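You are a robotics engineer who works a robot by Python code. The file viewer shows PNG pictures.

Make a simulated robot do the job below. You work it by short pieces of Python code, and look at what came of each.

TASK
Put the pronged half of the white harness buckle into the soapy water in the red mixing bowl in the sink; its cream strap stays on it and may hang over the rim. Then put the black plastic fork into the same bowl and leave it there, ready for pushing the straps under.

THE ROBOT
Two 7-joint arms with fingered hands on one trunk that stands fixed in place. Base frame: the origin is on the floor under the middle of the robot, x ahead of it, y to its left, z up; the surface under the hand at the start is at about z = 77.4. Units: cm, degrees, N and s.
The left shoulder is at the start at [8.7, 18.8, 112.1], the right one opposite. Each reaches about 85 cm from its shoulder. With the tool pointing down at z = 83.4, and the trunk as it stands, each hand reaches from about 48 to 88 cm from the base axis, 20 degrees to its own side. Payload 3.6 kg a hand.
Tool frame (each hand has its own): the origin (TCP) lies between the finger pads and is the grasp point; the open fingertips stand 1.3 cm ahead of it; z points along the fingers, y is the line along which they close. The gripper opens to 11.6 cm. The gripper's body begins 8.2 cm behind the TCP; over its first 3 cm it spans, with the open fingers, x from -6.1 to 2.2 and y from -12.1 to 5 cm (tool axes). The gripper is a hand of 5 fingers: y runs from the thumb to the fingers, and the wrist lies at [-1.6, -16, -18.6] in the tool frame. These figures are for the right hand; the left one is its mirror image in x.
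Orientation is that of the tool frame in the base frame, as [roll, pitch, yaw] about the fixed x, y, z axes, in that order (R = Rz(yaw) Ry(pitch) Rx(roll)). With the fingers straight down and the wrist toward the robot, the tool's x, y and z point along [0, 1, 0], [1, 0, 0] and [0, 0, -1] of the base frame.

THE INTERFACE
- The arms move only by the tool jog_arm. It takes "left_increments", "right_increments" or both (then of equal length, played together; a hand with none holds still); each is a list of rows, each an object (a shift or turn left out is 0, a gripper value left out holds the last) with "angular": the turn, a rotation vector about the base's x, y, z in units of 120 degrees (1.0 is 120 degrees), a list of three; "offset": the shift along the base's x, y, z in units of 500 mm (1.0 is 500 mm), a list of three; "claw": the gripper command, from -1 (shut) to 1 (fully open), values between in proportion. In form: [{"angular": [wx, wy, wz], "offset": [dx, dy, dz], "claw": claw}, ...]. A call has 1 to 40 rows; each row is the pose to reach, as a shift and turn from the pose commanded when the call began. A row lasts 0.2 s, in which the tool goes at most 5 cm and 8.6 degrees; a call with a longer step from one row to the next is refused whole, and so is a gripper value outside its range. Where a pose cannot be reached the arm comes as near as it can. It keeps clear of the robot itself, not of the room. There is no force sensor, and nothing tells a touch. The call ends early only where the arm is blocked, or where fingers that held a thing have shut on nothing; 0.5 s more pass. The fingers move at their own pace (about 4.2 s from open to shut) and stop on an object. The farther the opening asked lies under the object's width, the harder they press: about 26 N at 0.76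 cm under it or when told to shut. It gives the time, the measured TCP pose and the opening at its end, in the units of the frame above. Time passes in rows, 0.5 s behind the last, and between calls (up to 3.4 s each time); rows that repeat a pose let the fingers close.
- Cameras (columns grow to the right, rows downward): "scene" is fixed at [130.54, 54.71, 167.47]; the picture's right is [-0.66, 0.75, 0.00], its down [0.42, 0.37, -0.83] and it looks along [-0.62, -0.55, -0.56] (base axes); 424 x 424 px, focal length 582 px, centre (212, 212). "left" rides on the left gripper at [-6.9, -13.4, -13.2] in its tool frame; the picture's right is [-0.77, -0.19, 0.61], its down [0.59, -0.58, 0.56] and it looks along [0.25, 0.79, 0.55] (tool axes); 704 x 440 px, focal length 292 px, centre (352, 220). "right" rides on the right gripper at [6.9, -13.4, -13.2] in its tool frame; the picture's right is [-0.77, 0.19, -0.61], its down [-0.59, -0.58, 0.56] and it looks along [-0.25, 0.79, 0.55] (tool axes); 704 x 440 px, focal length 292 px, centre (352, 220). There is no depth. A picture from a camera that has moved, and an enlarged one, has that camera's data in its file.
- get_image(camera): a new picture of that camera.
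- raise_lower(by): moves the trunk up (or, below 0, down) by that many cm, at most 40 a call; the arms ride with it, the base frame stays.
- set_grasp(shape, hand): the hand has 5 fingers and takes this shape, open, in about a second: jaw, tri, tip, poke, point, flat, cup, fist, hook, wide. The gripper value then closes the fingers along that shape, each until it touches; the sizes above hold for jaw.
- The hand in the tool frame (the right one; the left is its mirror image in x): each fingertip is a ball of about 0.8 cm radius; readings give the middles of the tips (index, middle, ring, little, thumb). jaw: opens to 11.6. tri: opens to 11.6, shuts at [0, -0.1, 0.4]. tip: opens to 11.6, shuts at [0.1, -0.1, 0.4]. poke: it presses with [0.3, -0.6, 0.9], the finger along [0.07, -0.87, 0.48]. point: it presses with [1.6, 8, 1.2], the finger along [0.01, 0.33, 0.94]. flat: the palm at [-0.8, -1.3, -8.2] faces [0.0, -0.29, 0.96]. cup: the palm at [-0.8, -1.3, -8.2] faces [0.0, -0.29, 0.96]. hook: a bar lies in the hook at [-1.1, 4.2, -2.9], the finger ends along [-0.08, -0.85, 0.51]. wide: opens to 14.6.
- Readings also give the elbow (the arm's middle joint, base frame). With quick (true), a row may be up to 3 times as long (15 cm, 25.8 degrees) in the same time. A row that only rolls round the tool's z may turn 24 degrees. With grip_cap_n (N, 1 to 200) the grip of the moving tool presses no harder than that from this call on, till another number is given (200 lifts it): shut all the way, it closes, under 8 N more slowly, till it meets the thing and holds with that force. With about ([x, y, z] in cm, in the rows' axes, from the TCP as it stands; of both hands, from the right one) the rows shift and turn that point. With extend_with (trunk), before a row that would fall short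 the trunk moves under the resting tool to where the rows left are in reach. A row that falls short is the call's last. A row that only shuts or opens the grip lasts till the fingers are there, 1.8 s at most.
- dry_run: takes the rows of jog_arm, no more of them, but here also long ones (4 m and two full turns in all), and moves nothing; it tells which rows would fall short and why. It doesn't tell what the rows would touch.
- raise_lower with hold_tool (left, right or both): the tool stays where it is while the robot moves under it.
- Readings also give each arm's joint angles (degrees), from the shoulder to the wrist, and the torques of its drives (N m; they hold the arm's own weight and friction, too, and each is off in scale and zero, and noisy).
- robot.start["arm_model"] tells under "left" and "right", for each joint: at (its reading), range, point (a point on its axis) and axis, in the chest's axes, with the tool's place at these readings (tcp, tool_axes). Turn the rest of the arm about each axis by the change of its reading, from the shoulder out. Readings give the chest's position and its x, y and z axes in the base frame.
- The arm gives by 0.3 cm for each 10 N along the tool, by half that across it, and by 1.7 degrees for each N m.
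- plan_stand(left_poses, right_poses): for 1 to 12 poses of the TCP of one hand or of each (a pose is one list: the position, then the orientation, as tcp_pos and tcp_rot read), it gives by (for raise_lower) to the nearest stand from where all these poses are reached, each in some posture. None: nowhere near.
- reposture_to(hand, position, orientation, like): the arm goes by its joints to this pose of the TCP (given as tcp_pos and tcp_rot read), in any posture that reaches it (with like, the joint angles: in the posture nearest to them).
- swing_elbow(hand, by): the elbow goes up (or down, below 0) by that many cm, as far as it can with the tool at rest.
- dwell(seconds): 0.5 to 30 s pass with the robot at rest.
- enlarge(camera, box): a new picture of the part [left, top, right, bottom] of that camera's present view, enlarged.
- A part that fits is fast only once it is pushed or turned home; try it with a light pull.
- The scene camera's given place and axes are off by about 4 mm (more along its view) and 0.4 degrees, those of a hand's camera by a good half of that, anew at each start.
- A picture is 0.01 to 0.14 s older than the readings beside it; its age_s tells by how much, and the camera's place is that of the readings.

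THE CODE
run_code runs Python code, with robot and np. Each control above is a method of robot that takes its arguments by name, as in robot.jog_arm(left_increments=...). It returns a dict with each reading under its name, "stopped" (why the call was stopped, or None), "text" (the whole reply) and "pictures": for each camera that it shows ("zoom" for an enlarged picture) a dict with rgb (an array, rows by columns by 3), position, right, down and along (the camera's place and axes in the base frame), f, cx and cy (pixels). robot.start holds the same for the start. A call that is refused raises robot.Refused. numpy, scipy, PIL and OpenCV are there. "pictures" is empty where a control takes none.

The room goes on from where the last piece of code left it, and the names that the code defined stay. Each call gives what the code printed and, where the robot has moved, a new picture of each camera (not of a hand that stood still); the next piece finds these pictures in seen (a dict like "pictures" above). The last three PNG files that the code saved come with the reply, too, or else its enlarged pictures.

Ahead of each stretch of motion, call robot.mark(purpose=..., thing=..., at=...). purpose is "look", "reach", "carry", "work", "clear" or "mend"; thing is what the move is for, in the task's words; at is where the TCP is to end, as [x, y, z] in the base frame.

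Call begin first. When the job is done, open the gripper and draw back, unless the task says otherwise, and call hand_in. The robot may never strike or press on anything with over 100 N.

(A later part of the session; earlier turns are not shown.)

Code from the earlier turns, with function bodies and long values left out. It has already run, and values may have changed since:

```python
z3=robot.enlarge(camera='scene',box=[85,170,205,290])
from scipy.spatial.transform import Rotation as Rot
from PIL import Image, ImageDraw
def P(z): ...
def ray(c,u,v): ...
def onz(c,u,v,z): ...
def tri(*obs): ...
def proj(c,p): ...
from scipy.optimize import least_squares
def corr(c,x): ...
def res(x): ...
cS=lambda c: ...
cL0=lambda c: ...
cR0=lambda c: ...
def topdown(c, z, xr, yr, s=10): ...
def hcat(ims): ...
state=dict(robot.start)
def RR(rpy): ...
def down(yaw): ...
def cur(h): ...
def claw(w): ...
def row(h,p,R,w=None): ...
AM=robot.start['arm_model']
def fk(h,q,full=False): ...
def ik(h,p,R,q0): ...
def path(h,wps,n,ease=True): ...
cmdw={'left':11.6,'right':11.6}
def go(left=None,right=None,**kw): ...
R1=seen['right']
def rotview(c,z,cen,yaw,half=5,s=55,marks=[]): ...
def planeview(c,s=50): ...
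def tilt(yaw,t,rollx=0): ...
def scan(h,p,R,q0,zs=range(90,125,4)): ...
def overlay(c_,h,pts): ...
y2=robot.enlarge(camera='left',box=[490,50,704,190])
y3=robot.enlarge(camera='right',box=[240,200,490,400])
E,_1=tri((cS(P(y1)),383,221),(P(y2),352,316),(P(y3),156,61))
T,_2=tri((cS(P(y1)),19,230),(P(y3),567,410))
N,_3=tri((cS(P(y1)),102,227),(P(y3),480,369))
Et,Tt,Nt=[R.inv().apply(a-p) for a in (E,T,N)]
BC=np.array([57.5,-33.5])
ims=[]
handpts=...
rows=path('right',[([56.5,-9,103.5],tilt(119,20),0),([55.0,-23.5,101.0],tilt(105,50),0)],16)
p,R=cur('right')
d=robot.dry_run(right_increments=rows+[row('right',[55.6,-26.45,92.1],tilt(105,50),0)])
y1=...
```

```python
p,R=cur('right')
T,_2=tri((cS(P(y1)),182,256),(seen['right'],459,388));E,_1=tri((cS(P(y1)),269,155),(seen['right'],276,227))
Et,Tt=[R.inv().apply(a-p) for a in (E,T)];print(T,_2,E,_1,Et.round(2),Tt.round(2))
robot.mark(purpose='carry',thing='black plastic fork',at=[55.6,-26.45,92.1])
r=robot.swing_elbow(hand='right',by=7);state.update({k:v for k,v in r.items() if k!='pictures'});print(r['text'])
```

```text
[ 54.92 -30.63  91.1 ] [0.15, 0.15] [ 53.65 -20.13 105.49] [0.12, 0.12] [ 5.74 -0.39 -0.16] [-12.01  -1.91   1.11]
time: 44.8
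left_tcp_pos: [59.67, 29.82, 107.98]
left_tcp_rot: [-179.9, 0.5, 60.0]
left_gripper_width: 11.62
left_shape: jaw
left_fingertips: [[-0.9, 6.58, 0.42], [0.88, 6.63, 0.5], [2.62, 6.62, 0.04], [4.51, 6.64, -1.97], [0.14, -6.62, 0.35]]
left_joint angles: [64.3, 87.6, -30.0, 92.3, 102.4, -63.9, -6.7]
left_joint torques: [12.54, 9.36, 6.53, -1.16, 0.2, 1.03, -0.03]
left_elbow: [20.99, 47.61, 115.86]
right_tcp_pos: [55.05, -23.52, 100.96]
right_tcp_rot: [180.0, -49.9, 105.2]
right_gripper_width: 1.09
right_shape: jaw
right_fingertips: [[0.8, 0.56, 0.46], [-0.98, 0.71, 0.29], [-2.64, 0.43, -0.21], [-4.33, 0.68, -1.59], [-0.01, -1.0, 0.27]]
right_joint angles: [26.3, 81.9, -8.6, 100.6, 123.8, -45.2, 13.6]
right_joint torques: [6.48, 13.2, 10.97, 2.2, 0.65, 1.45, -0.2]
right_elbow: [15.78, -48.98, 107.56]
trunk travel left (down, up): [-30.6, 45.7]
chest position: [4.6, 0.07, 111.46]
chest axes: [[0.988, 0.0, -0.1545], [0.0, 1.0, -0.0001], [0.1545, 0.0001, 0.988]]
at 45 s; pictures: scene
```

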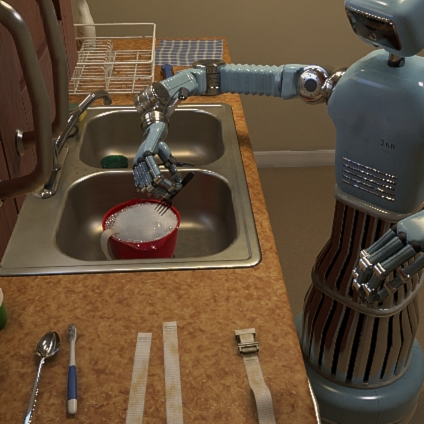

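```python
rows=path('right',[([56.4,-27.0,92.1],tilt(105,50),0)],8)
d=robot.dry_run(right_increments=rows);print(d['text'])
if 'every row' in d['text']:
    robot.mark(purpose='carry',thing='black plastic fork',at=[56.4,-27.0,92.1])
    r=go(right=rows)
    y1=robot.enlarge(camera='scene',box=[90,150,210,270])
    y3=robot.enlarge(camera='right',box=[250,180,600,440])
```

```text
right max step 1.6 cm 0.0 deg
every row is in reach
right fingertips at the last pose, as now bent (base frame): [[56.7, -26.0, 92.5], [57.1, -27.2, 91.2], [57.2, -28.7, 90.2], [58.0, -30.7, 89.8], [55.3, -27.0, 91.9]]
time: 46.8
left_tcp_pos: [59.67, 29.82, 108.0]
left_tcp_rot: [-179.9, 0.5, 60.0]
left_gripper_width: 11.62
left_shape: jaw
left_fingertips: [[-0.9, 6.58, 0.42], [0.88, 6.63, 0.5], [2.62, 6.62, 0.04], [4.51, 6.64, -1.97], [0.14, -6.62, 0.35]]
left_joint angles: [64.3, 87.6, -29.9, 92.3, 102.5, -64.0, -6.7]
left_joint torques: [12.62, 9.05, 6.35, -1.36, 0.16, 1.13, -0.03]
left_elbow: [20.86, 47.68, 115.32]
right_tcp_pos: [56.29, -26.94, 92.17]
right_tcp_rot: [180.0, -50.0, 104.7]
right_gripper_width: 1.1
right_shape: jaw
right_fingertips: [[0.82, 0.65, 0.36], [-1.04, 0.81, 0.36], [-2.67, 0.65, -0.09], [-4.33, 0.68, -1.59], [0.07, -0.89, 0.19]]
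right_joint angles: [22.8, 72.3, -10.0, 90.2, 123.6, -47.8, -0.7]
right_joint torques: [6.78, 14.02, 10.18, 4.25, 0.73, 1.15, -0.12]
right_elbow: [15.79, -47.84, 101.9]
right joints allow a turn about the tool's z of: [120.0, -50.0]
trunk travel left (down, up): [-30.6, 45.7]
chest position: [4.62, 0.06, 111.41]
chest axes: [[0.9879, 0.0, -0.155], [0.0, 1.0, 0.0], [0.155, 0.0, 0.9879]]
at 47 s; pictures: scene, right, 102_zoom.png, 103_zoom.png
```

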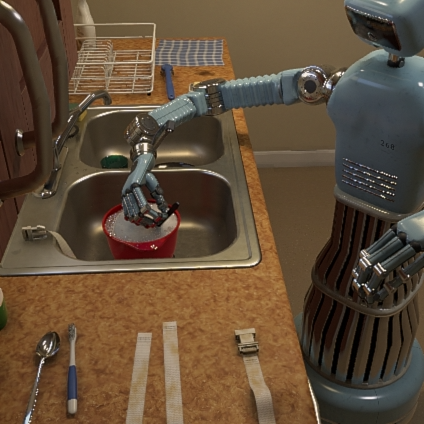

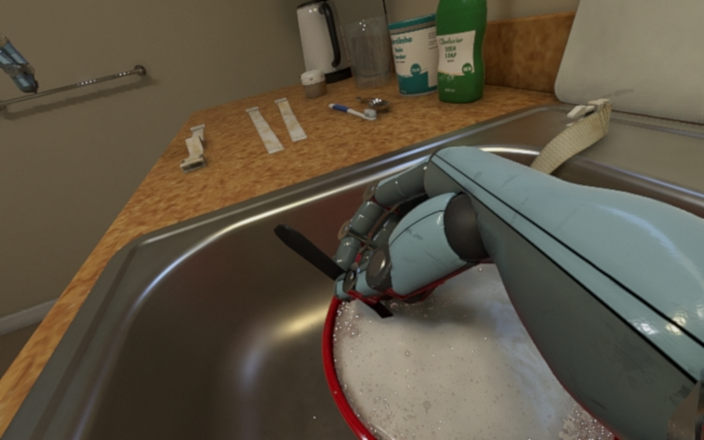

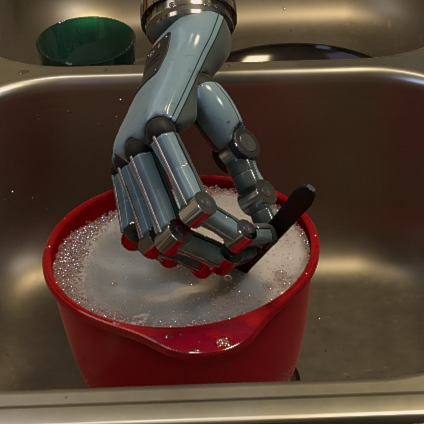

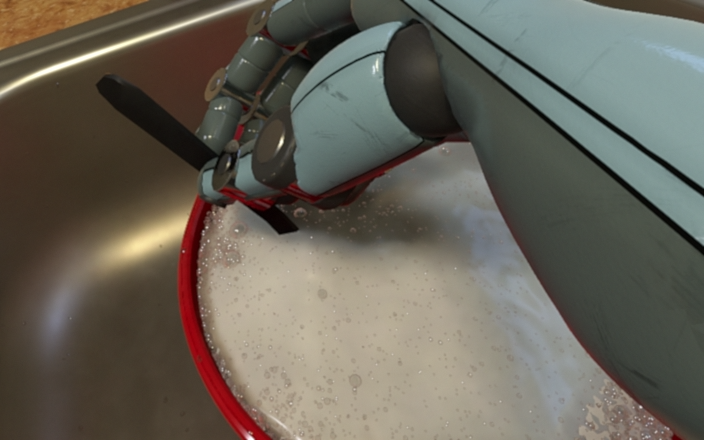

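```python
m1=robot.enlarge(camera='scene',box=[10,205,90,285])
m2=robot.enlarge(camera='right',box=[510,85,660,180])
m3=robot.enlarge(camera='left',box=[470,0,704,146])
```

```text
at 51 s; pictures: 105_zoom.png, 106_zoom.png, 107_zoom.png
```

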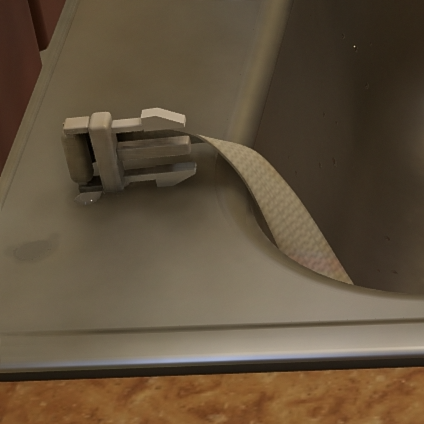

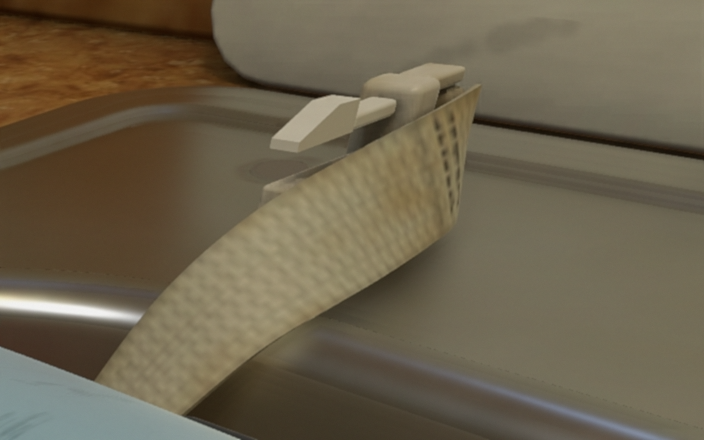

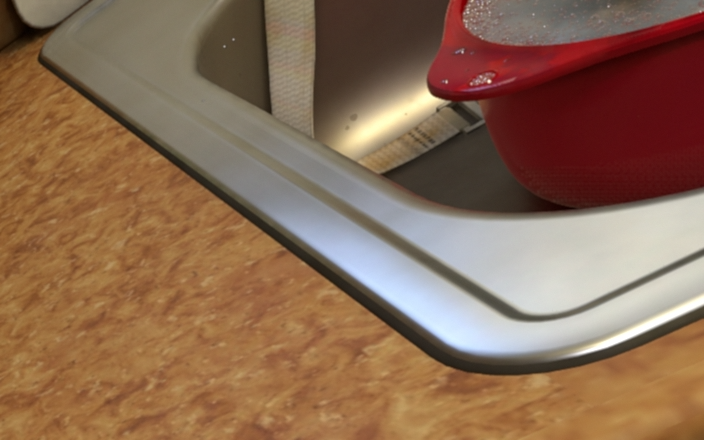

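```python
cs=cS(P(m1));cr=P(m2)
print('top prong tip',tri((cs,186,119),(cr,286,139)))
print('barb rear',tri((cs,142,114),(cr,340,97)))
print('bar top',tri((cs,101,115),(cr,402,76)))
print('plate rear',tri((cs,64,121),(cr,447,65)))
print('mid tip',tri((cs,189,140),(cr,276,188)))
for z in (91.6,92.0):
    print(z,'low barb',onz(cs,170,186,z).round(2),'low bar',onz(cs,113,192,z).round(2),'low plate',onz(cs,80,192,z).round(2),'strap low',onz(cr,452,228,z).round(2))
print('board base',[onz(seen['right'],u,v,91.6).round(1) for u,v in [(565,104),(640,114),(700,121)]])
hcat([overlay(cS(P(y1)),'right',[[BC[0]+9.2*np.cos(a),BC[1]+9.2*np.sin(a),88.9] for a in np.linspace(0,6.28,40)])]).save('a.png')
for yaw in (0,20,45,70,100,135):
    print(yaw,'L',robot.plan_stand(left_poses=[[81,-41,95,180,0,yaw]])['text'],'| R',robot.plan_stand(right_poses=[[81,-41,95,180,0,yaw]])['text'])
```

```text
top prong tip (array([ 78.67, -40.48,  94.92]), [0.17, 0.17])
barb rear (array([ 79.97, -41.46,  95.34]), [0.11, 0.11])
bar top (array([ 81.12, -42.63,  95.35]), [0.11, 0.11])
plate rear (array([ 82.25, -43.57,  95.19]), [0.09, 0.09])
mid tip (array([ 78.72, -40.49,  93.89]), [0.17, 0.17])
91.6 low barb [ 79.58 -41.02  91.6 ] low bar [ 81.38 -42.42  91.6 ] low plate [ 82.28 -43.43  91.6 ] strap low [ 82.49 -44.54  91.6 ]
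92.0 low barb [ 79.85 -40.52  92.  ] low bar [ 81.64 -41.91  92.  ] low plate [ 82.53 -42.92  92.  ] strap low [ 81.45 -44.3   92.  ]
board base [array([ 94. , -41.8,  91.6]), array([ 88.3, -48.3,  91.6]), array([ 85.2, -52.1,  91.6])]
0 L by: None | R by: None
20 L by: None | R by: None
45 L by: None | R by: None
70 L by: None | R by: None
100 L by: None | R by: None
135 L by: None | R by: None
at 51 s; pictures: scene, right, a.png
```

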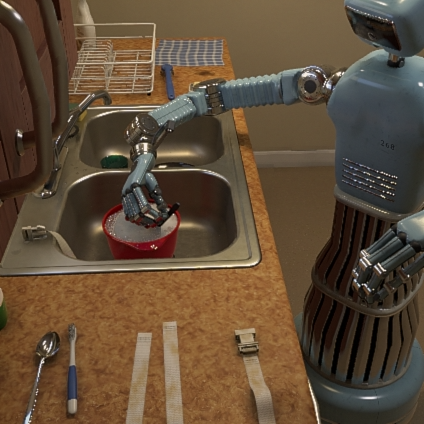

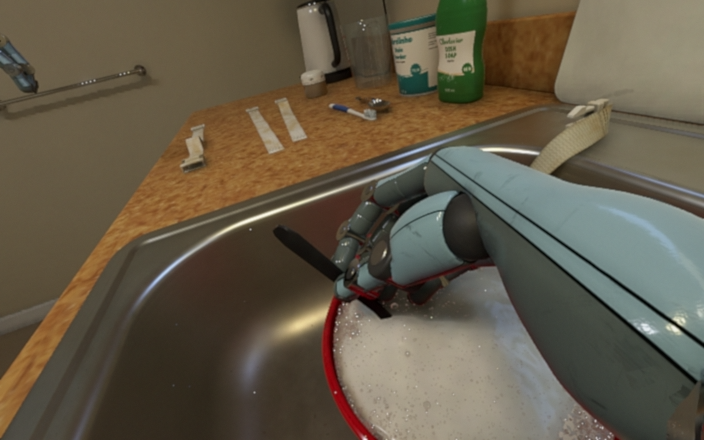

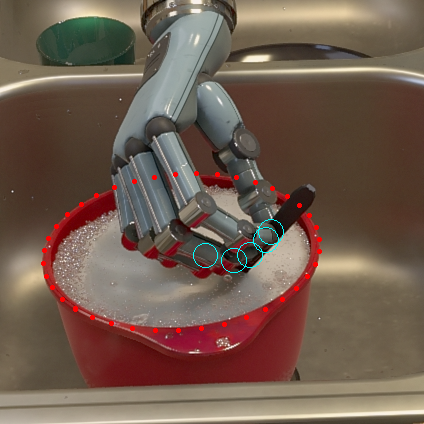

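```python
rng=np.random.default_rng(0)
def ikbest(h,p,R,ze=None,q0=None):
    rg=np.array(AM[h]['range']);mid=rg.mean(1);hw=(rg[:,1]-rg[:,0])/2
    q0=np.array(state[h+'_joint angles']) if q0 is None else q0
    def f(q):
        a,b,pts=fk(h,q,True);return np.r_[a-p,np.degrees((b*R.inv()).as_rotvec())*0.3,0.15*((q-mid)/hw)**4,0 if ze is None else (pts[3][2]-ze)*0.01]
    s=least_squares(f,np.clip(q0,rg[:,0]+.1,rg[:,1]-.1),bounds=(rg[:,0],rg[:,1]),max_nfev=60)
    return s.x,np.linalg.norm(s.fun[:6]),fk(h,s.x,True)[2][[3,5]]
B=np.array([81.0,-42.7,94.2])
for yaw in (110,125,139):
    for t in (-25,-40,-55):
        for ro in (0,15):
            q,er,pts=ikbest('right',B,tilt(yaw,t,ro),110)
            print(yaw,t,ro,q.round(0),round(er,2),pts.round(0).tolist(),tilt(yaw,t,ro).as_matrix()[:,1].round(2))
print('handover')
def handover(pR,yaw,tR,th,s=4.3):
    RRr=tilt(yaw,tR);RL=tilt(yaw,tR-th)
    gp=pR+RRr.apply([s,-0.33,0.0]);return gp-RL.apply([0,-0.1,0.4]),RL,RRr
for pR,yaw,tR,th in [([57,-17,103],90,50,80),([60,-8,104],90,45,80),([57,-20,103],95,50,90),([60,-8,104],90,45,90)]:
    pL,RL,RRr=handover(np.array(pR),yaw,tR,th)
    q,er,pts=ikbest('left',pL,RL,112);print(pR,q.round(0),round(er,2),pts.round(0).tolist())
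    print(robot.dry_run(left_increments=[row('left',*cur('left')),row('left',pL,RL)],right_increments=[row('right',pR,RRr)]*2)['text'])
```

```text
110 -25 0 [ 79.  49. -33.  26.  70. -45. -48.] 0.0 [[36.0, -34.0, 110.0], [64.0, -42.0, 112.0]] [0.94 0.34 0.  ]
110 -25 15 [ 90.  42. -45.  11.  65. -49. -41.] 1.66 [[38.0, -29.0, 113.0], [66.0, -38.0, 114.0]] [ 0.95  0.23 -0.23]
110 -40 0 [ 75.  58. -53.  49.  57. -36. -22.] 0.0 [[33.0, -38.0, 109.0], [62.0, -38.0, 110.0]] [0.94 0.34 0.  ]
110 -40 15 [ 83.  41. -35.  26.  36. -51. -30.] 0.0 [[38.0, -30.0, 110.0], [67.0, -34.0, 112.0]] [ 0.96  0.17 -0.2 ]
110 -55 0 [ 75.  60. -64.  59.  30. -34.   2.] 0.0 [[33.0, -39.0, 109.0], [61.0, -35.0, 106.0]] [0.94 0.34 0.  ]
110 -55 15 [ 82.  49. -64.  45.  32. -49.  -3.] 0.0 [[36.0, -33.0, 110.0], [65.0, -30.0, 108.0]] [ 0.98  0.13 -0.15]
125 -25 0 [ 84.  48. -44.  11. 102. -48. -81.] 1.16 [[37.0, -33.0, 112.0], [63.0, -45.0, 111.0]] [0.82 0.57 0.  ]
125 -25 15 [ 89.  45. -46.  11.  80. -50. -63.] 2.08 [[38.0, -30.0, 113.0], [65.0, -41.0, 114.0]] [ 0.85  0.46 -0.23]
125 -40 0 [ 74.  57. -48.  40.  90. -35. -65.] 0.0 [[33.0, -38.0, 109.0], [62.0, -43.0, 110.0]] [0.82 0.57 0.  ]
125 -40 15 [ 80.  48. -41.  31.  60. -47. -50.] 0.0 [[36.0, -33.0, 110.0], [65.0, -38.0, 112.0]] [ 0.89  0.42 -0.2 ]
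125 -55 0 [ 71.  64. -61.  56.  63. -19. -37.] 0.0 [[31.0, -41.0, 109.0], [60.0, -40.0, 106.0]] [0.82 0.57 0.  ]
125 -55 15 [ 76.  57. -60.  54.  42. -38. -20.] 0.0 [[34.0, -38.0, 109.0], [62.0, -35.0, 108.0]] [ 0.91  0.38 -0.15]
139 -25 0 [ 83.  50. -44.  11. 112. -53. -97.] 3.06 [[36.0, -34.0, 112.0], [62.0, -47.0, 111.0]] [0.66 0.75 0.  ]
139 -25 15 [ 88.  47. -43.  11.  89. -53. -82.] 3.0 [[37.0, -31.0, 113.0], [64.0, -43.0, 113.0]] [ 0.72  0.66 -0.23]
139 -40 0 [  81.   49.  -40.   11.  112.  -49. -109.] 0.51 [[36.0, -34.0, 111.0], [62.0, -47.0, 109.0]] [0.66 0.75 0.  ]
139 -40 15 [ 83.  45. -21.  17.  65. -50. -85.] 0.01 [[37.0, -32.0, 111.0], [64.0, -42.0, 112.0]] [ 0.76  0.62 -0.2 ]
139 -55 0 [  67.   60.  -43.   44.  111.  -29. -103.] 0.0 [[31.0, -40.0, 107.0], [60.0, -45.0, 106.0]] [0.66 0.75 0.  ]
139 -55 15 [ 74.  62. -60.  52.  70. -28. -51.] 0.0 [[32.0, -39.0, 110.0], [61.0, -39.0, 108.0]] [ 0.79  0.59 -0.15]
handover
[57, -17, 103] [ 93.  34. -54. 108.  45. -84. 102.] 0.0 [[40.0, 24.0, 113.0], [41.0, -3.0, 122.0]]
every row is in reach
left fingertips at the last pose, as now bent (base frame): [[63.5, -15.1, 106.6], [63.6, -13.5, 105.7], [63.6, -11.7, 105.2], [63.6, -9.2, 106.1], [50.3, -14.1, 106.2]]
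right fingertips at the last pose, as now bent (base frame): [[57.6, -16.2, 103.3], [57.7, -17.3, 101.9], [57.5, -18.8, 101.0], [57.4, -21.1, 100.6], [56.2, -16.8, 102.8]]
[60, -8, 104] [ 85.  51. -49. 113.  51. -72.  96.] 0.0 [[36.0, 34.0, 112.0], [44.0, 7.0, 122.0]]
every row is in reach
left fingertips at the last pose, as now bent (base frame): [[66.5, -5.7, 107.4], [66.6, -4.3, 106.4], [66.6, -2.5, 105.8], [66.6, 0.0, 106.4], [53.3, -4.9, 106.9]]
right fingertips at the last pose, as now bent (base frame): [[60.6, -7.2, 104.2], [60.7, -8.4, 102.9], [60.5, -10.0, 102.1], [60.4, -12.3, 102.0], [59.2, -7.8, 103.7]]
[57, -20, 103] [ 93.  31. -57. 109.  38. -83. 117.] 0.0 [[40.0, 23.0, 112.0], [39.0, -5.0, 120.0]]
every row is in reach
left fingertips at the last pose, as now bent (base frame): [[63.4, -17.4, 106.7], [63.2, -16.1, 105.6], [63.1, -14.4, 104.8], [62.9, -11.8, 105.2], [50.1, -17.7, 106.1]]
right fingertips at the last pose, as now bent (base frame): [[57.6, -19.2, 103.3], [57.8, -20.2, 101.9], [57.7, -21.8, 101.0], [57.8, -24.0, 100.6], [56.2, -19.9, 102.8]]
[60, -8, 104] [ 82.  56. -51. 116.  49. -61. 105.] 0.0 [[35.0, 36.0, 112.0], [44.0, 10.0, 119.0]]
every row is in reach
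left fingertips at the last pose, as now bent (base frame): [[66.5, -5.7, 107.5], [66.6, -4.4, 106.3], [66.6, -2.8, 105.3], [66.6, -0.1, 105.6], [53.3, -4.9, 106.9]]
right fingertips at the last pose, as now bent (base frame): [[60.6, -7.2, 104.2], [60.7, -8.4, 102.9], [60.5, -10.0, 102.1], [60.4, -12.3, 102.0], [59.2, -7.8, 103.7]]
at 51 s; pictures: scene
```

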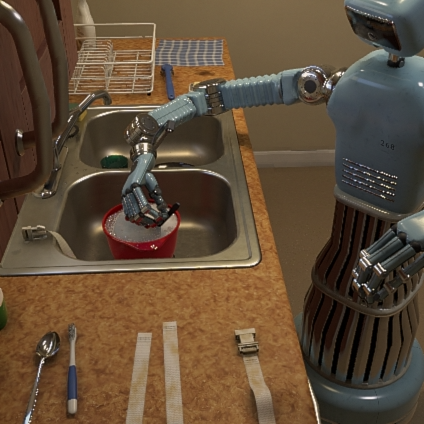

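```python
pR=np.array([66,1,103.0]);pL,RL,RRr=handover(pR,90,42,80,s=4.0)
pre=pL-RL.apply([0,0,4.6])
Rr=path('right',[([55.6,-24.5,100.5],tilt(105,50),0,0.40),([57.5,-18,105],tilt(101,47),0,0.58),(pR,RRr,0,1.0)],22)
Lr=path('left',[(pre,RL,3.0)],22)
p,R=cur('right')
for rw in Rr[1::2]:
    pp=p+50*np.array(rw['offset']);Rr_=Rot.from_rotvec(np.radians(120*np.array(rw['angular'])))*R
    w=pp+Rr_.apply(Tt);print(pp.round(1),w.round(1),np.linalg.norm(w[:2]-BC).round(1))
d=robot.dry_run(left_increments=Lr,right_increments=Rr);print(d['text'])
if 'every row' in d['text']:
    robot.mark(purpose='mend',thing='black plastic fork',at=[float(a) for a in pR])
    r=go(Lr,Rr)
    y1=robot.enlarge(camera='scene',box=[170,170,300,300])
    y2=robot.enlarge(camera='left',box=[300,200,520,380])
    y3=robot.enlarge(camera='right',box=[180,150,490,400])
```

```text
right max step 3.12 cm 2.2 deg
left max step 1.45 cm 2.9 deg
[ 56.1 -26.9  93. ] [ 56.  -34.   83.1] 1.6
[ 55.8 -26.7  94.4] [ 55.8 -33.9  84.4] 1.8
[ 55.7 -26.2  96.3] [ 55.6 -33.4  86.4] 1.9
[ 55.6 -25.3  98.7] [ 55.5 -32.5  88.8] 2.2
[ 55.7 -23.7 101.6] [ 55.6 -30.9  91.7] 3.2
[ 57.2 -18.8 104.9] [ 56.8 -26.3  95.3] 7.2
[ 59.  -13.9 105. ] [ 58.2 -21.7  95.6] 11.8
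[ 61.   -9.1 104.7] [ 59.9 -17.1  95.6] 16.6
[ 63.1  -4.7 104.2] [ 61.6 -12.8  95.2] 21.1
[ 64.9  -1.2 103.6] [63.1 -9.4 94.6] 24.8
[ 66.   1. 103.] [64.1 -7.2 94.1] 27.1
every row is in reach
left fingertips at the last pose, as now bent (base frame): [[72.5, 6.0, 109.7], [72.6, 7.5, 108.6], [72.6, 9.2, 107.9], [72.6, 11.8, 108.4], [59.3, 6.9, 109.2]]
right fingertips at the last pose, as now bent (base frame): [[66.6, 1.8, 103.2], [66.7, 0.6, 101.9], [66.5, -1.1, 101.2], [66.4, -3.4, 101.2], [65.2, 1.2, 102.7]]
time: 55.4
left_tcp_pos: [66.04, 7.2, 109.7]
left_tcp_rot: [179.9, 37.9, 89.9]
left_gripper_width: 2.88
left_shape: jaw
left_fingertips: [[-0.78, 2.16, 0.55], [0.99, 2.26, 0.38], [2.73, 2.42, 0.06], [4.48, 2.54, -1.73], [0.03, -2.16, 0.26]]
left_joint angles: [78.7, 64.1, -42.2, 101.4, 67.9, -58.2, 74.4]
left_joint torques: [15.82, 6.76, 6.59, 0.06, -0.81, 1.14, -0.24]
left_elbow: [31.86, 40.26, 112.64]
right_tcp_pos: [66.01, 0.89, 102.93]
right_tcp_rot: [-179.9, -41.9, 90.4]
right_gripper_width: 0.02
right_shape: jaw
right_fingertips: [[0.75, 0.66, 0.42], [-0.98, 0.61, 0.35], [-2.73, 0.47, -0.08], [-4.4, 0.42, -1.64], [0.05, -0.75, 0.29]]
right_joint angles: [74.0, 52.4, -46.0, 103.3, 51.3, -55.5, 87.1]
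right_joint torques: [12.05, 6.37, 10.88, 2.64, -0.54, 1.43, -0.18]
right_elbow: [34.39, -36.07, 108.01]
left joints allow a turn about the tool's z of: [80.0, -80.0]
right joints allow a turn about the tool's z of: [80.0, -30.0]
trunk travel left (down, up): [-30.6, 45.7]
chest position: [4.61, -0.03, 111.27]
chest axes: [[0.9879, 0.0, -0.1553], [0.0, 1.0, -0.0001], [0.1553, 0.0001, 0.9879]]
at 55 s; pictures: scene, right, left, 128_zoom.png, 129_zoom.png, 130_zoom.png
```

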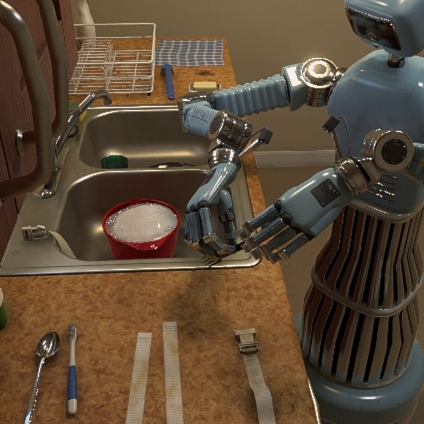

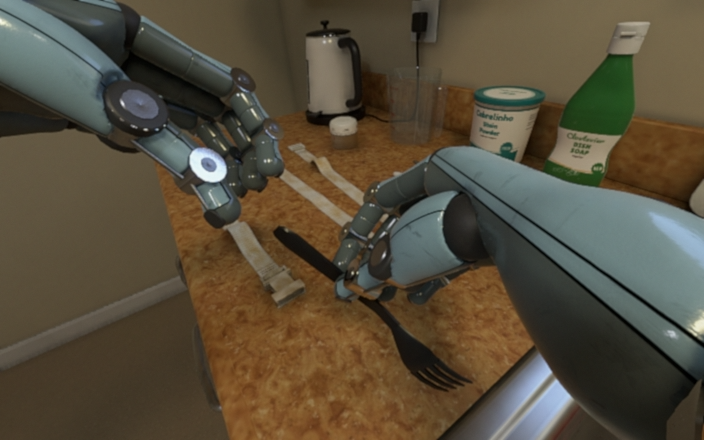

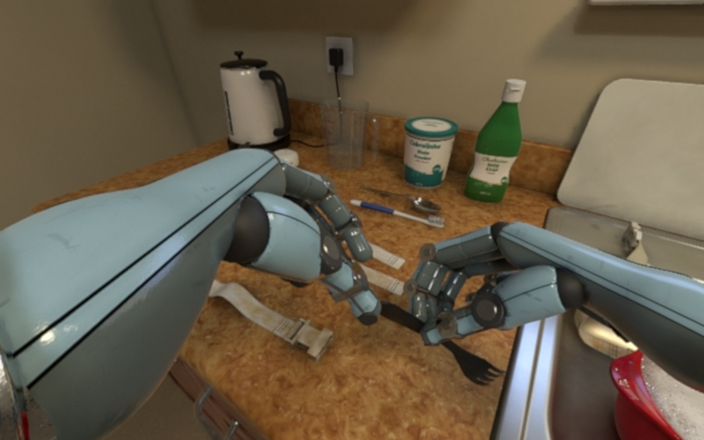

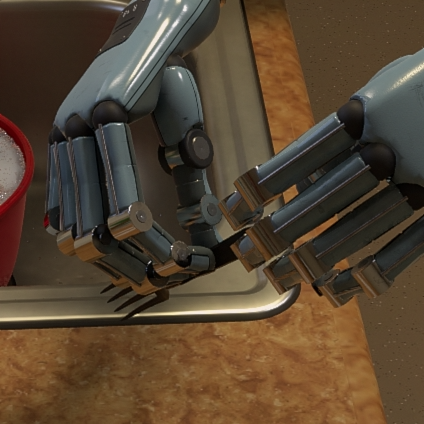

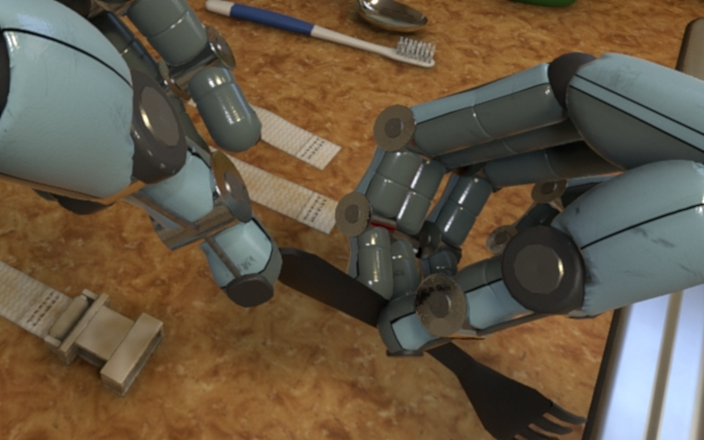

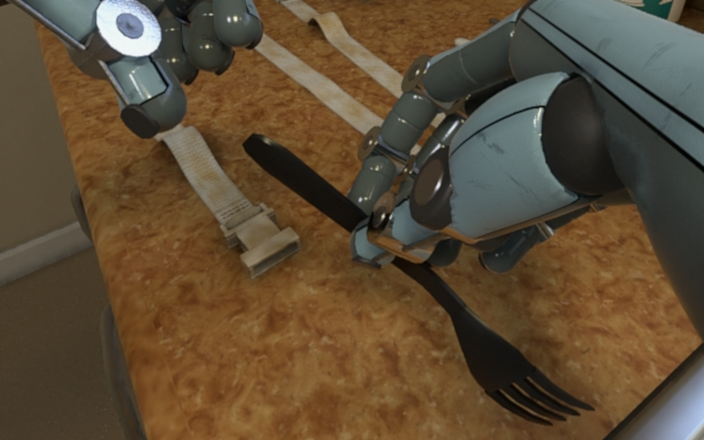

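```python
L3=seen['left']
m4=robot.enlarge(camera='left',box=[570,205,690,280])
pr,Rr_=cur('right');pl,Rl_=cur('left')
ft=[[5.74,-0.39,-0.16],[4.0,-0.3,0.0],[2,-0.15,0.2],[-2.7,-0.2,0.6],Tt]
pts=[pr+Rr_.apply(a) for a in ft]
print('in left frame',[Rl_.inv().apply(a-pl).round(2) for a in pts])
def onplane(c,u,v,p0,n):
    o,d=ray(c,u,v);return o+d*((p0-o)@n)/(d@n)
n=Rr_.as_matrix()[:,1];p0=pr+Rr_.apply([4,-0.3,0])
for c_,uvs in [(P(y2),[(300,270),(335,288),(365,303)]),(P(y3),[(248,139),(280,163),(310,186),(340,208)])]:
    print([Rl_.inv().apply(onplane(c_,u,v,p0,n)-pl).round(2) for u,v in uvs])
a=overlay(P(y2),'right',pts);a.save('a.png');overlay(P(y3),'left',pts+[pl+Rl_.apply([0,0,k]) for k in (1,2)]).save('b.png')
Image.fromarray(P(m4)['rgb'].astype(np.uint8)).save('c.png')
```

```text
in left frame [array([ 0.04, -0.45,  3.54]), array([-0.11, -0.35,  5.28]), array([-0.27, -0.2 ,  7.29]), array([-0.71, -0.23, 11.98]), array([-1.87, -1.9 , 21.24])]
[array([ 0.38, -0.36,  4.62]), array([ 0.16, -0.35,  6.38]), array([-0.05, -0.35,  7.98])]
[array([ 0.12, -0.36,  3.61]), array([-0.06, -0.36,  5.01]), array([-0.21, -0.35,  6.4 ]), array([-0.41, -0.34,  7.8 ])]
at 55 s; pictures: a.png, b.png, c.png
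```

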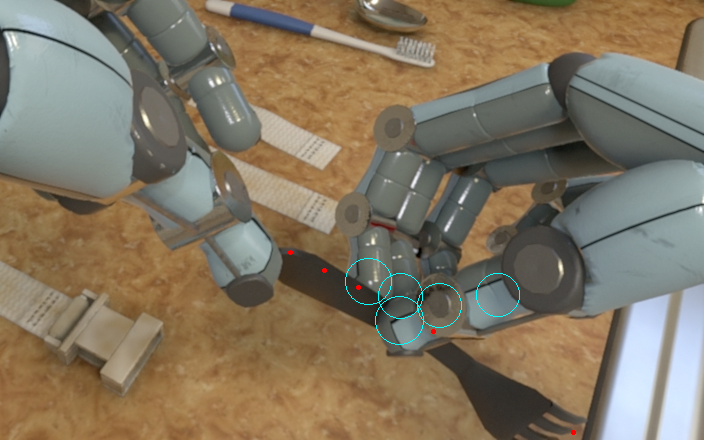

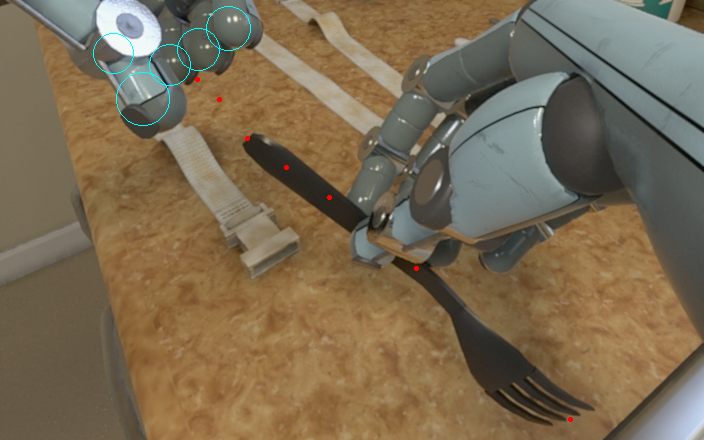

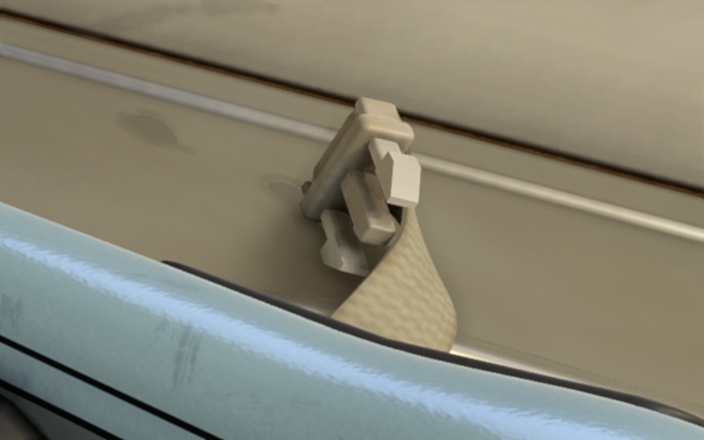

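```python
goal=pl+Rl_.apply([0.08,-0.33,4.85])
rows=path('left',[(goal,Rl_,2.2)],6)
d=robot.dry_run(left_increments=rows);print(d['text'])
if 'every row' in d['text']:
    robot.mark(purpose='mend',thing='black plastic fork',at=[float(a) for a in goal])
    r=go(rows)
    y1=robot.enlarge(camera='scene',box=[180,200,260,280])
    y2=robot.enlarge(camera='left',box=[300,210,460,340])
    y3=robot.enlarge(camera='right',box=[210,170,400,320])
```

```text
left max step 1.06 cm 0.0 deg
every row is in reach
left fingertips at the last pose, as now bent (base frame): [[67.8, 3.2, 105.8], [67.9, 4.7, 104.7], [68.0, 6.3, 104.0], [68.2, 8.7, 104.3], [63.4, 4.0, 105.4]]
time: 57.1
left_tcp_pos: [65.65, 4.11, 105.7]
left_tcp_rot: [179.9, 37.9, 89.9]
left_gripper_width: 2.24
left_shape: jaw
left_fingertips: [[-0.87, 1.85, 0.53], [1.0, 1.94, 0.52], [2.7, 2.03, -0.04], [4.44, 2.29, -1.79], [-0.03, -2.01, 0.47]]
left_joint angles: [75.9, 60.0, -44.4, 104.3, 59.5, -57.4, 80.6]
left_joint torques: [16.04, 5.65, 6.55, 0.89, -1.05, 0.99, -0.1]
left_elbow: [32.86, 38.56, 110.65]
right_tcp_pos: [66.05, 0.91, 102.92]
right_tcp_rot: [-179.9, -41.9, 90.4]
right_gripper_width: 0.02
right_shape: jaw
right_fingertips: [[0.75, 0.66, 0.42], [-0.98, 0.61, 0.35], [-2.73, 0.47, -0.08], [-4.4, 0.42, -1.64], [0.05, -0.75, 0.29]]
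right_joint angles: [74.0, 52.4, -46.0, 103.2, 51.2, -55.4, 87.1]
right_joint torques: [11.44, 6.94, 10.59, 2.49, -0.44, 1.49, -0.19]
right_elbow: [34.57, -36.07, 107.55]
left joints allow a turn about the tool's z of: [20.0, -90.0]
trunk travel left (down, up): [-30.6, 45.7]
chest position: [4.62, -0.03, 111.27]
chest axes: [[0.9879, 0.0, -0.1553], [0.0, 1.0, 0.0], [0.1553, 0.0, 0.9879]]
at 57 s; pictures: scene, left, 135_zoom.png, 136_zoom.png, 137_zoom.png
```

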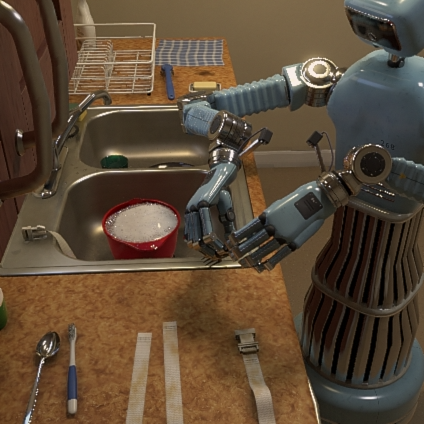

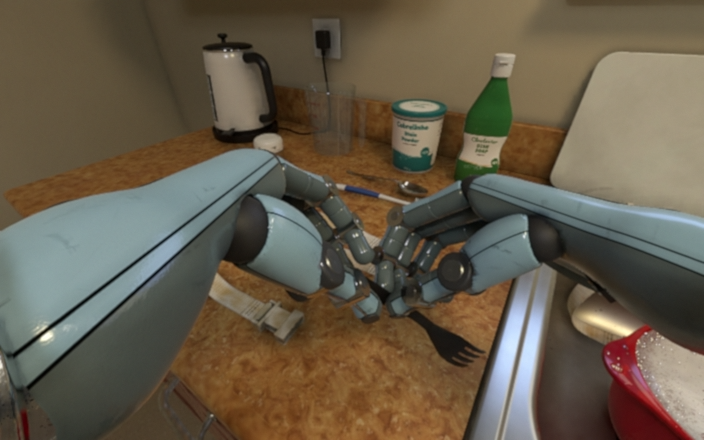

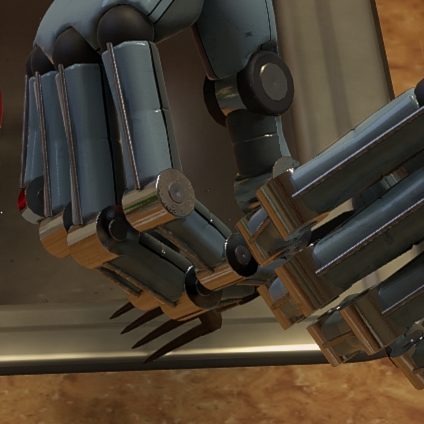

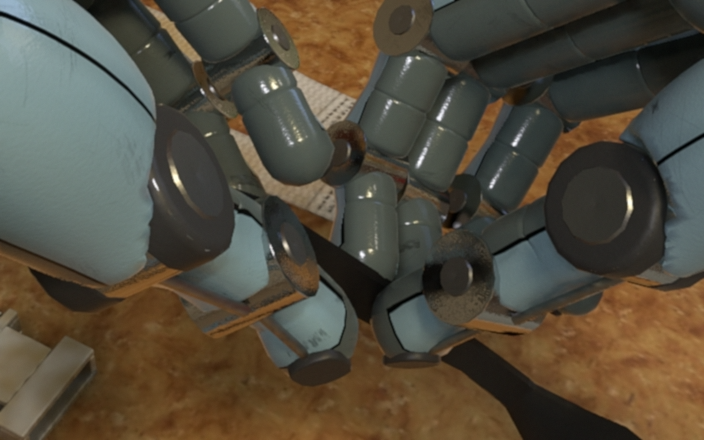

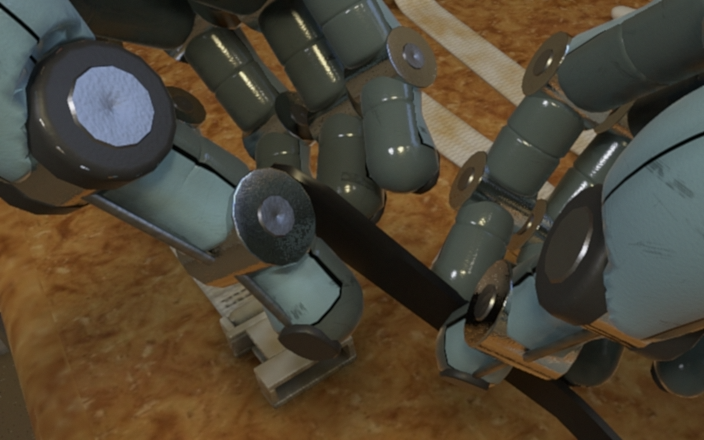

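```python
r=go([{'claw':-1.0}]*3,grip_cap_n=12)
y1=robot.enlarge(camera='scene',box=[180,200,260,280])
y2=robot.enlarge(camera='left',box=[300,210,500,380])
y3=robot.enlarge(camera='right',box=[210,170,400,320])
```

```text
time: 59.0
left_tcp_pos: [65.63, 4.07, 105.7]
left_tcp_rot: [179.9, 37.9, 89.9]
left_gripper_width: 0.0
left_shape: jaw
left_fingertips: [[-0.75, 0.32, 0.37], [0.93, 0.87, 0.42], [2.84, 0.28, 0.08], [4.42, 0.54, -1.72], [0.03, -0.57, 0.17]]
left_joint angles: [75.9, 60.0, -44.4, 104.4, 59.5, -57.4, 80.6]
left_joint torques: [15.68, 6.54, 6.64, -0.47, -1.06, 0.8, -0.21]
left_elbow: [32.86, 38.56, 110.65]
right_tcp_pos: [66.05, 0.94, 102.91]
right_tcp_rot: [-179.9, -41.9, 90.4]
right_gripper_width: 0.02
right_shape: jaw
right_fingertips: [[0.75, 0.66, 0.42], [-0.98, 0.61, 0.35], [-2.73, 0.47, -0.08], [-4.4, 0.42, -1.64], [0.01, -0.92, 0.27]]
right_joint angles: [74.1, 52.3, -46.0, 103.2, 51.2, -55.4, 87.1]
right_joint torques: [11.61, 7.36, 10.34, 2.05, -0.57, 1.22, -0.18]
right_elbow: [34.63, -35.69, 107.55]
left joints allow a turn about the tool's z of: [20.0, -90.0]
trunk travel left (down, up): [-30.6, 45.7]
chest position: [4.62, -0.03, 111.27]
chest axes: [[0.9879, 0.0, -0.1554], [0.0, 1.0, 0.0], [0.1554, 0.0, 0.9879]]
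at 59 s; pictures: scene, left, 140_zoom.png, 141_zoom.png, 142_zoom.png
```

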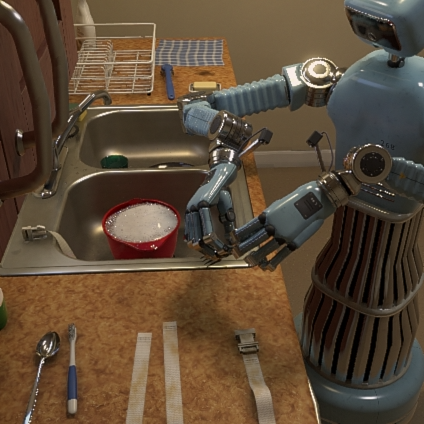

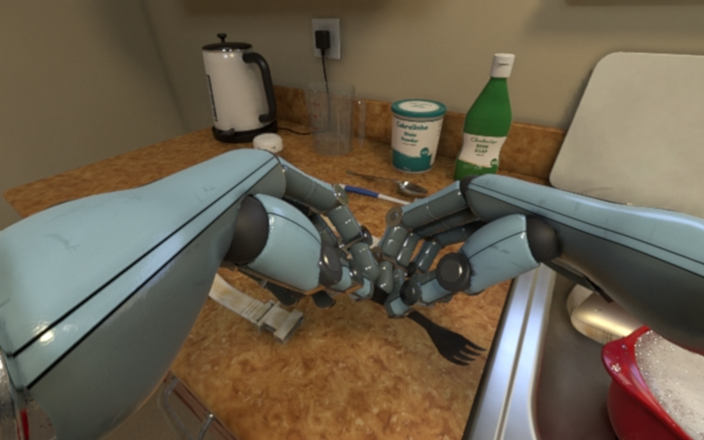

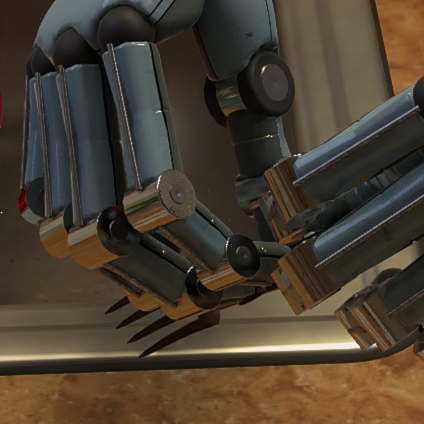

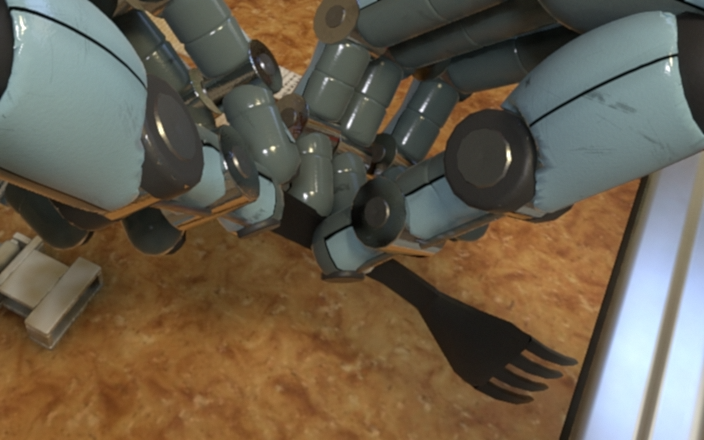

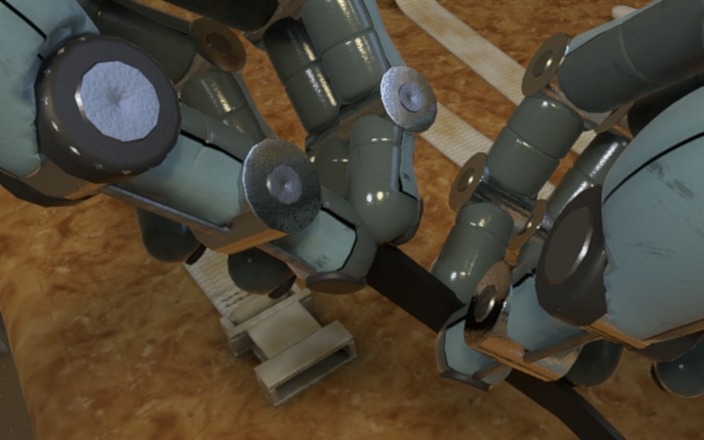

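```python
robot.mark(purpose='mend',thing='black plastic fork',at=[float(a) for a in cur('right')[0]])
r=go(right=[{'claw':claw(4.6)}]*2)
y1=robot.enlarge(camera='scene',box=[170,200,270,300])
y2=robot.enlarge(camera='left',box=[280,200,520,400])
y3=robot.enlarge(camera='right',box=[200,170,500,420])
```

```text
time: 60.8
left_tcp_pos: [65.64, 4.11, 105.71]
left_tcp_rot: [179.9, 37.9, 89.9]
left_gripper_width: 0.0
left_shape: jaw
left_fingertips: [[-0.95, 0.12, 0.5], [0.9, 0.61, 0.44], [2.76, 0.1, -0.05], [4.35, 0.29, -1.68], [0.03, -0.57, 0.17]]
left_joint angles: [76.0, 60.0, -44.4, 104.4, 59.5, -57.4, 80.6]
left_joint torques: [16.3, 5.86, 6.55, 0.48, -0.91, 1.06, -0.14]
left_elbow: [32.86, 38.56, 110.65]
right_tcp_pos: [66.05, 0.9, 102.92]
right_tcp_rot: [-179.9, -41.9, 90.4]
right_gripper_width: 4.66
right_shape: jaw
right_fingertips: [[0.83, 3.11, 0.5], [-0.91, 2.98, 0.36], [-2.7, 3.14, -0.15], [-4.39, 3.44, -1.61], [0.02, -3.26, 0.55]]
right_joint angles: [74.0, 52.4, -46.0, 103.2, 51.2, -55.4, 87.1]
right_joint torques: [11.09, 6.84, 10.87, 2.24, -0.53, 1.5, -0.2]
right_elbow: [34.5, -35.95, 107.55]
right joints allow a turn about the tool's z of: [80.0, -30.0]
trunk travel left (down, up): [-30.6, 45.7]
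chest position: [4.62, -0.03, 111.27]
chest axes: [[0.9879, 0.0, -0.1554], [0.0, 1.0, 0.0], [0.1554, 0.0, 0.9879]]
at 61 s; pictures: scene, right, 145_zoom.png, 146_zoom.png, 147_zoom.png
```

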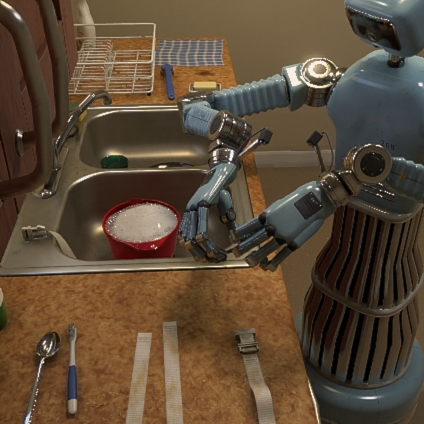

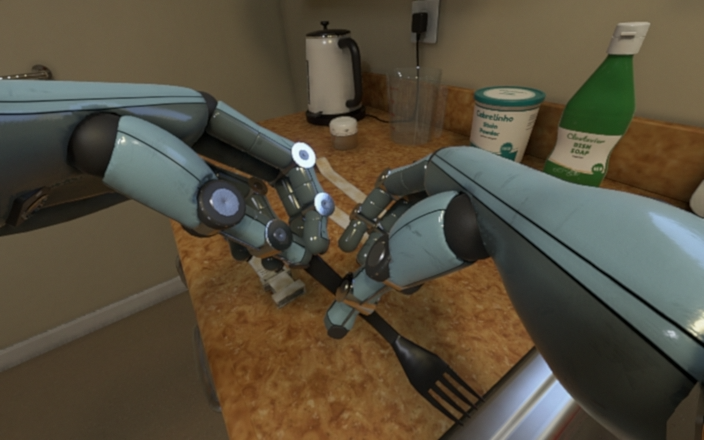

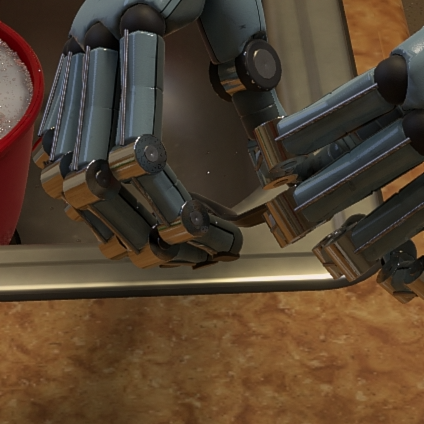

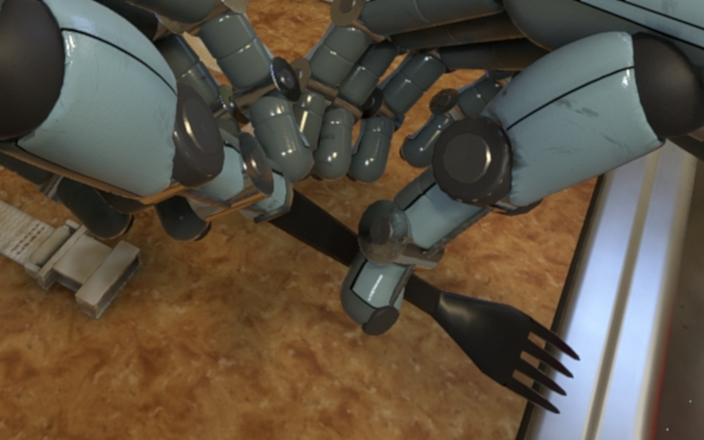

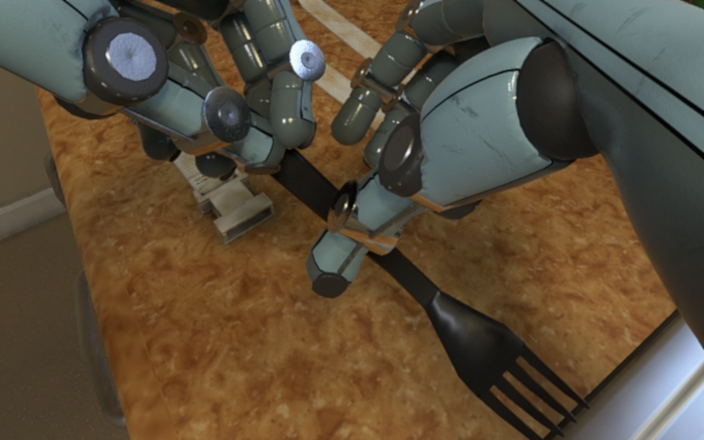

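```python
cs=cS(P(m1));cr=P(m2);cl=P(m4)
print('top prong tip',tri((cs,186,119),(cr,286,139),(cl,404,201)))
print('barb rear',tri((cs,142,114),(cr,340,97),(cl,401,156)))
print('bar top',tri((cs,101,115),(cr,402,76),(cl,386,121)))
print('plate rear',tri((cs,64,121),(cr,447,65),(cl,377,100)))
print('mid tip',tri((cs,189,140),(cr,276,188),(cl,380,230)))
print('low tip',tri((cs,196,166),(cl,351,268)))
print('low bar corner',tri((cs,114,191),(cl,303,208)))
print('strap top',tri((cs,207,138),(cr,235,225)),tri((cs,250,150),(cr,150,310)),'low',onz(cl,456,335,91.8).round(2),onz(cr,452,228,91.8).round(2),onz(cr,330,308,91.8).round(2))
print('fork tip',tri((P(y2),579,359),(P(y3),589,408)),tri((P(y2),438,305),(P(y3),432,299)))
B=np.array([81.0,-42.7,94.3]);RB=tilt(131,-42,0)
preB=B+[-2.0,1.7,5.5]
pr,Rr_=cur('right')
rows=path('right',[(pr-Rr_.apply([0,0.3,6]),Rr_,4.6),([68,-22,109],tilt(108,5),4.6),(preB,RB,4.6)],24)
d=robot.dry_run(right_increments=rows+[row('right',B,RB),row('right',B+[0.5,-0.5,-0.5],RB),row('right',B+[-3,2,8],RB),row('right',[62,-35,108],tilt(115,-20)),row('right',[58,-34,89],tilt(110,-20))]);print(d['text'])
```

```text
top prong tip (array([ 78.73, -40.42,  94.83]), [0.1, 0.26, 0.2])
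barb rear (array([ 79.98, -41.42,  95.25]), [0.04, 0.21, 0.19])
bar top (array([ 81.24, -42.54,  95.27]), [0.12, 0.22, 0.25])
plate rear (array([ 82.32, -43.5 ,  95.1 ]), [0.08, 0.2, 0.22])
mid tip (array([ 78.78, -40.43,  93.79]), [0.1, 0.27, 0.22])
low tip (array([ 78.71, -40.15,  92.45]), [0.1, 0.1])
low bar corner (array([ 81.55, -41.96,  91.91]), [0.06, 0.06])
strap top (array([ 78.03, -40.  ,  93.6 ]), [0.1, 0.1]) (array([ 76.68, -38.83,  92.55]), [0.41, 0.41]) low [ 76.45 -41.21  91.8 ] [ 81.97 -44.42  91.8 ] [ 77.68 -41.81  91.8 ]
fork tip (array([63.35, -8.94, 94.21]), [0.15, 0.15]) (array([64.33, -2.47, 98.63]), [0.19, 0.19])
right max step 2.72 cm 7.4 deg
every row is in reach
right fingertips at the last pose, as now bent (base frame): [[60.7, -32.3, 88.3], [61.2, -33.9, 89.0], [61.8, -35.2, 90.1], [62.4, -36.2, 92.1], [55.0, -35.2, 88.6]]
at 61 s; pictures: scene
```

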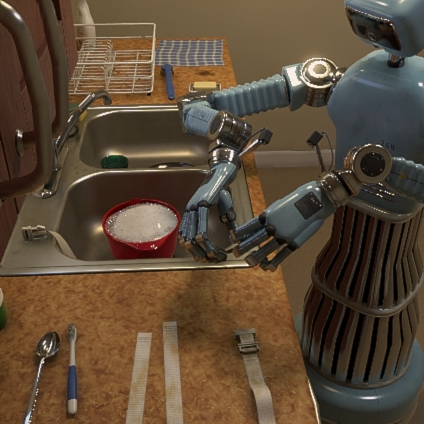

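```python
RB=tilt(134,-44,0);B=np.array([81.42,-42.95,94.05])-RB.apply([0,0,0.4])
preB=B+[-1.8,1.6,4.6]
pr,Rr_=cur('right')
rows=path('right',[(pr-Rr_.apply([0,0.4,6.5]),Rr_,4.6,0.2),([68,-22,109],tilt(108,5),4.6,0.53),(preB,RB,4.6,1.0)],28)
d=robot.dry_run(right_increments=rows+[row('right',B,RB),row('right',B+[0.3,-0.3,-0.3],RB)]);print(d['text'],B)
if 'every row' in d['text']:
    robot.mark(purpose='mend',thing='pronged half of the white harness buckle',at=[float(a) for a in B])
    r=go(right=rows)
    y1=robot.enlarge(camera='scene',box=[5,170,105,270])
    y2=robot.enlarge(camera='left',box=[544,175,704,275])
    y3=robot.enlarge(camera='right',box=[230,200,470,400])
```

```text
right max step 3.1 cm 7.8 deg
every row is in reach
right fingertips at the last pose, as now bent (base frame): [[83.6, -40.7, 93.2], [84.4, -41.6, 94.5], [85.1, -42.1, 96.0], [85.4, -42.1, 98.3], [79.5, -45.5, 93.7]] [ 81.2269799  -42.75012183  94.33773592]
time: 67.6
left_tcp_pos: [65.63, 4.08, 105.71]
left_tcp_rot: [179.9, 37.8, 89.8]
left_gripper_width: 0.0
left_shape: jaw
left_fingertips: [[-0.88, 0.14, 0.53], [0.96, 0.66, 0.46], [2.76, 0.1, -0.05], [4.35, 0.29, -1.68], [0.03, -0.57, 0.17]]
left_joint angles: [76.0, 60.0, -44.4, 104.4, 59.5, -57.4, 80.6]
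left_joint torques: [16.43, 6.1, 6.59, 0.47, -0.94, 1.0, -0.12]
left_elbow: [32.86, 38.56, 110.65]
right_tcp_pos: [79.39, -41.22, 99.06]
right_tcp_rot: [179.6, 43.9, 133.8]
right_gripper_width: 4.66
right_shape: jaw
right_fingertips: [[0.83, 3.11, 0.5], [-0.91, 2.98, 0.36], [-2.7, 3.14, -0.15], [-4.39, 3.44, -1.61], [0.02, -3.26, 0.55]]
right_joint angles: [70.8, 62.7, -39.0, 50.4, 91.0, -40.7, -72.6]
right_joint torques: [11.56, 11.2, 7.48, 4.19, 0.45, 1.77, 0.12]
right_elbow: [31.46, -40.4, 109.31]
right joints allow a turn about the tool's z of: [10.0, -10.0]
trunk travel left (down, up): [-30.6, 45.7]
chest position: [4.62, -0.06, 111.25]
chest axes: [[0.9878, 0.0, -0.1554], [0.0, 1.0, 0.0002], [0.1554, -0.0002, 0.9878]]
at 68 s; pictures: scene, right, 153_zoom.png, 154_zoom.png, 155_zoom.png
```

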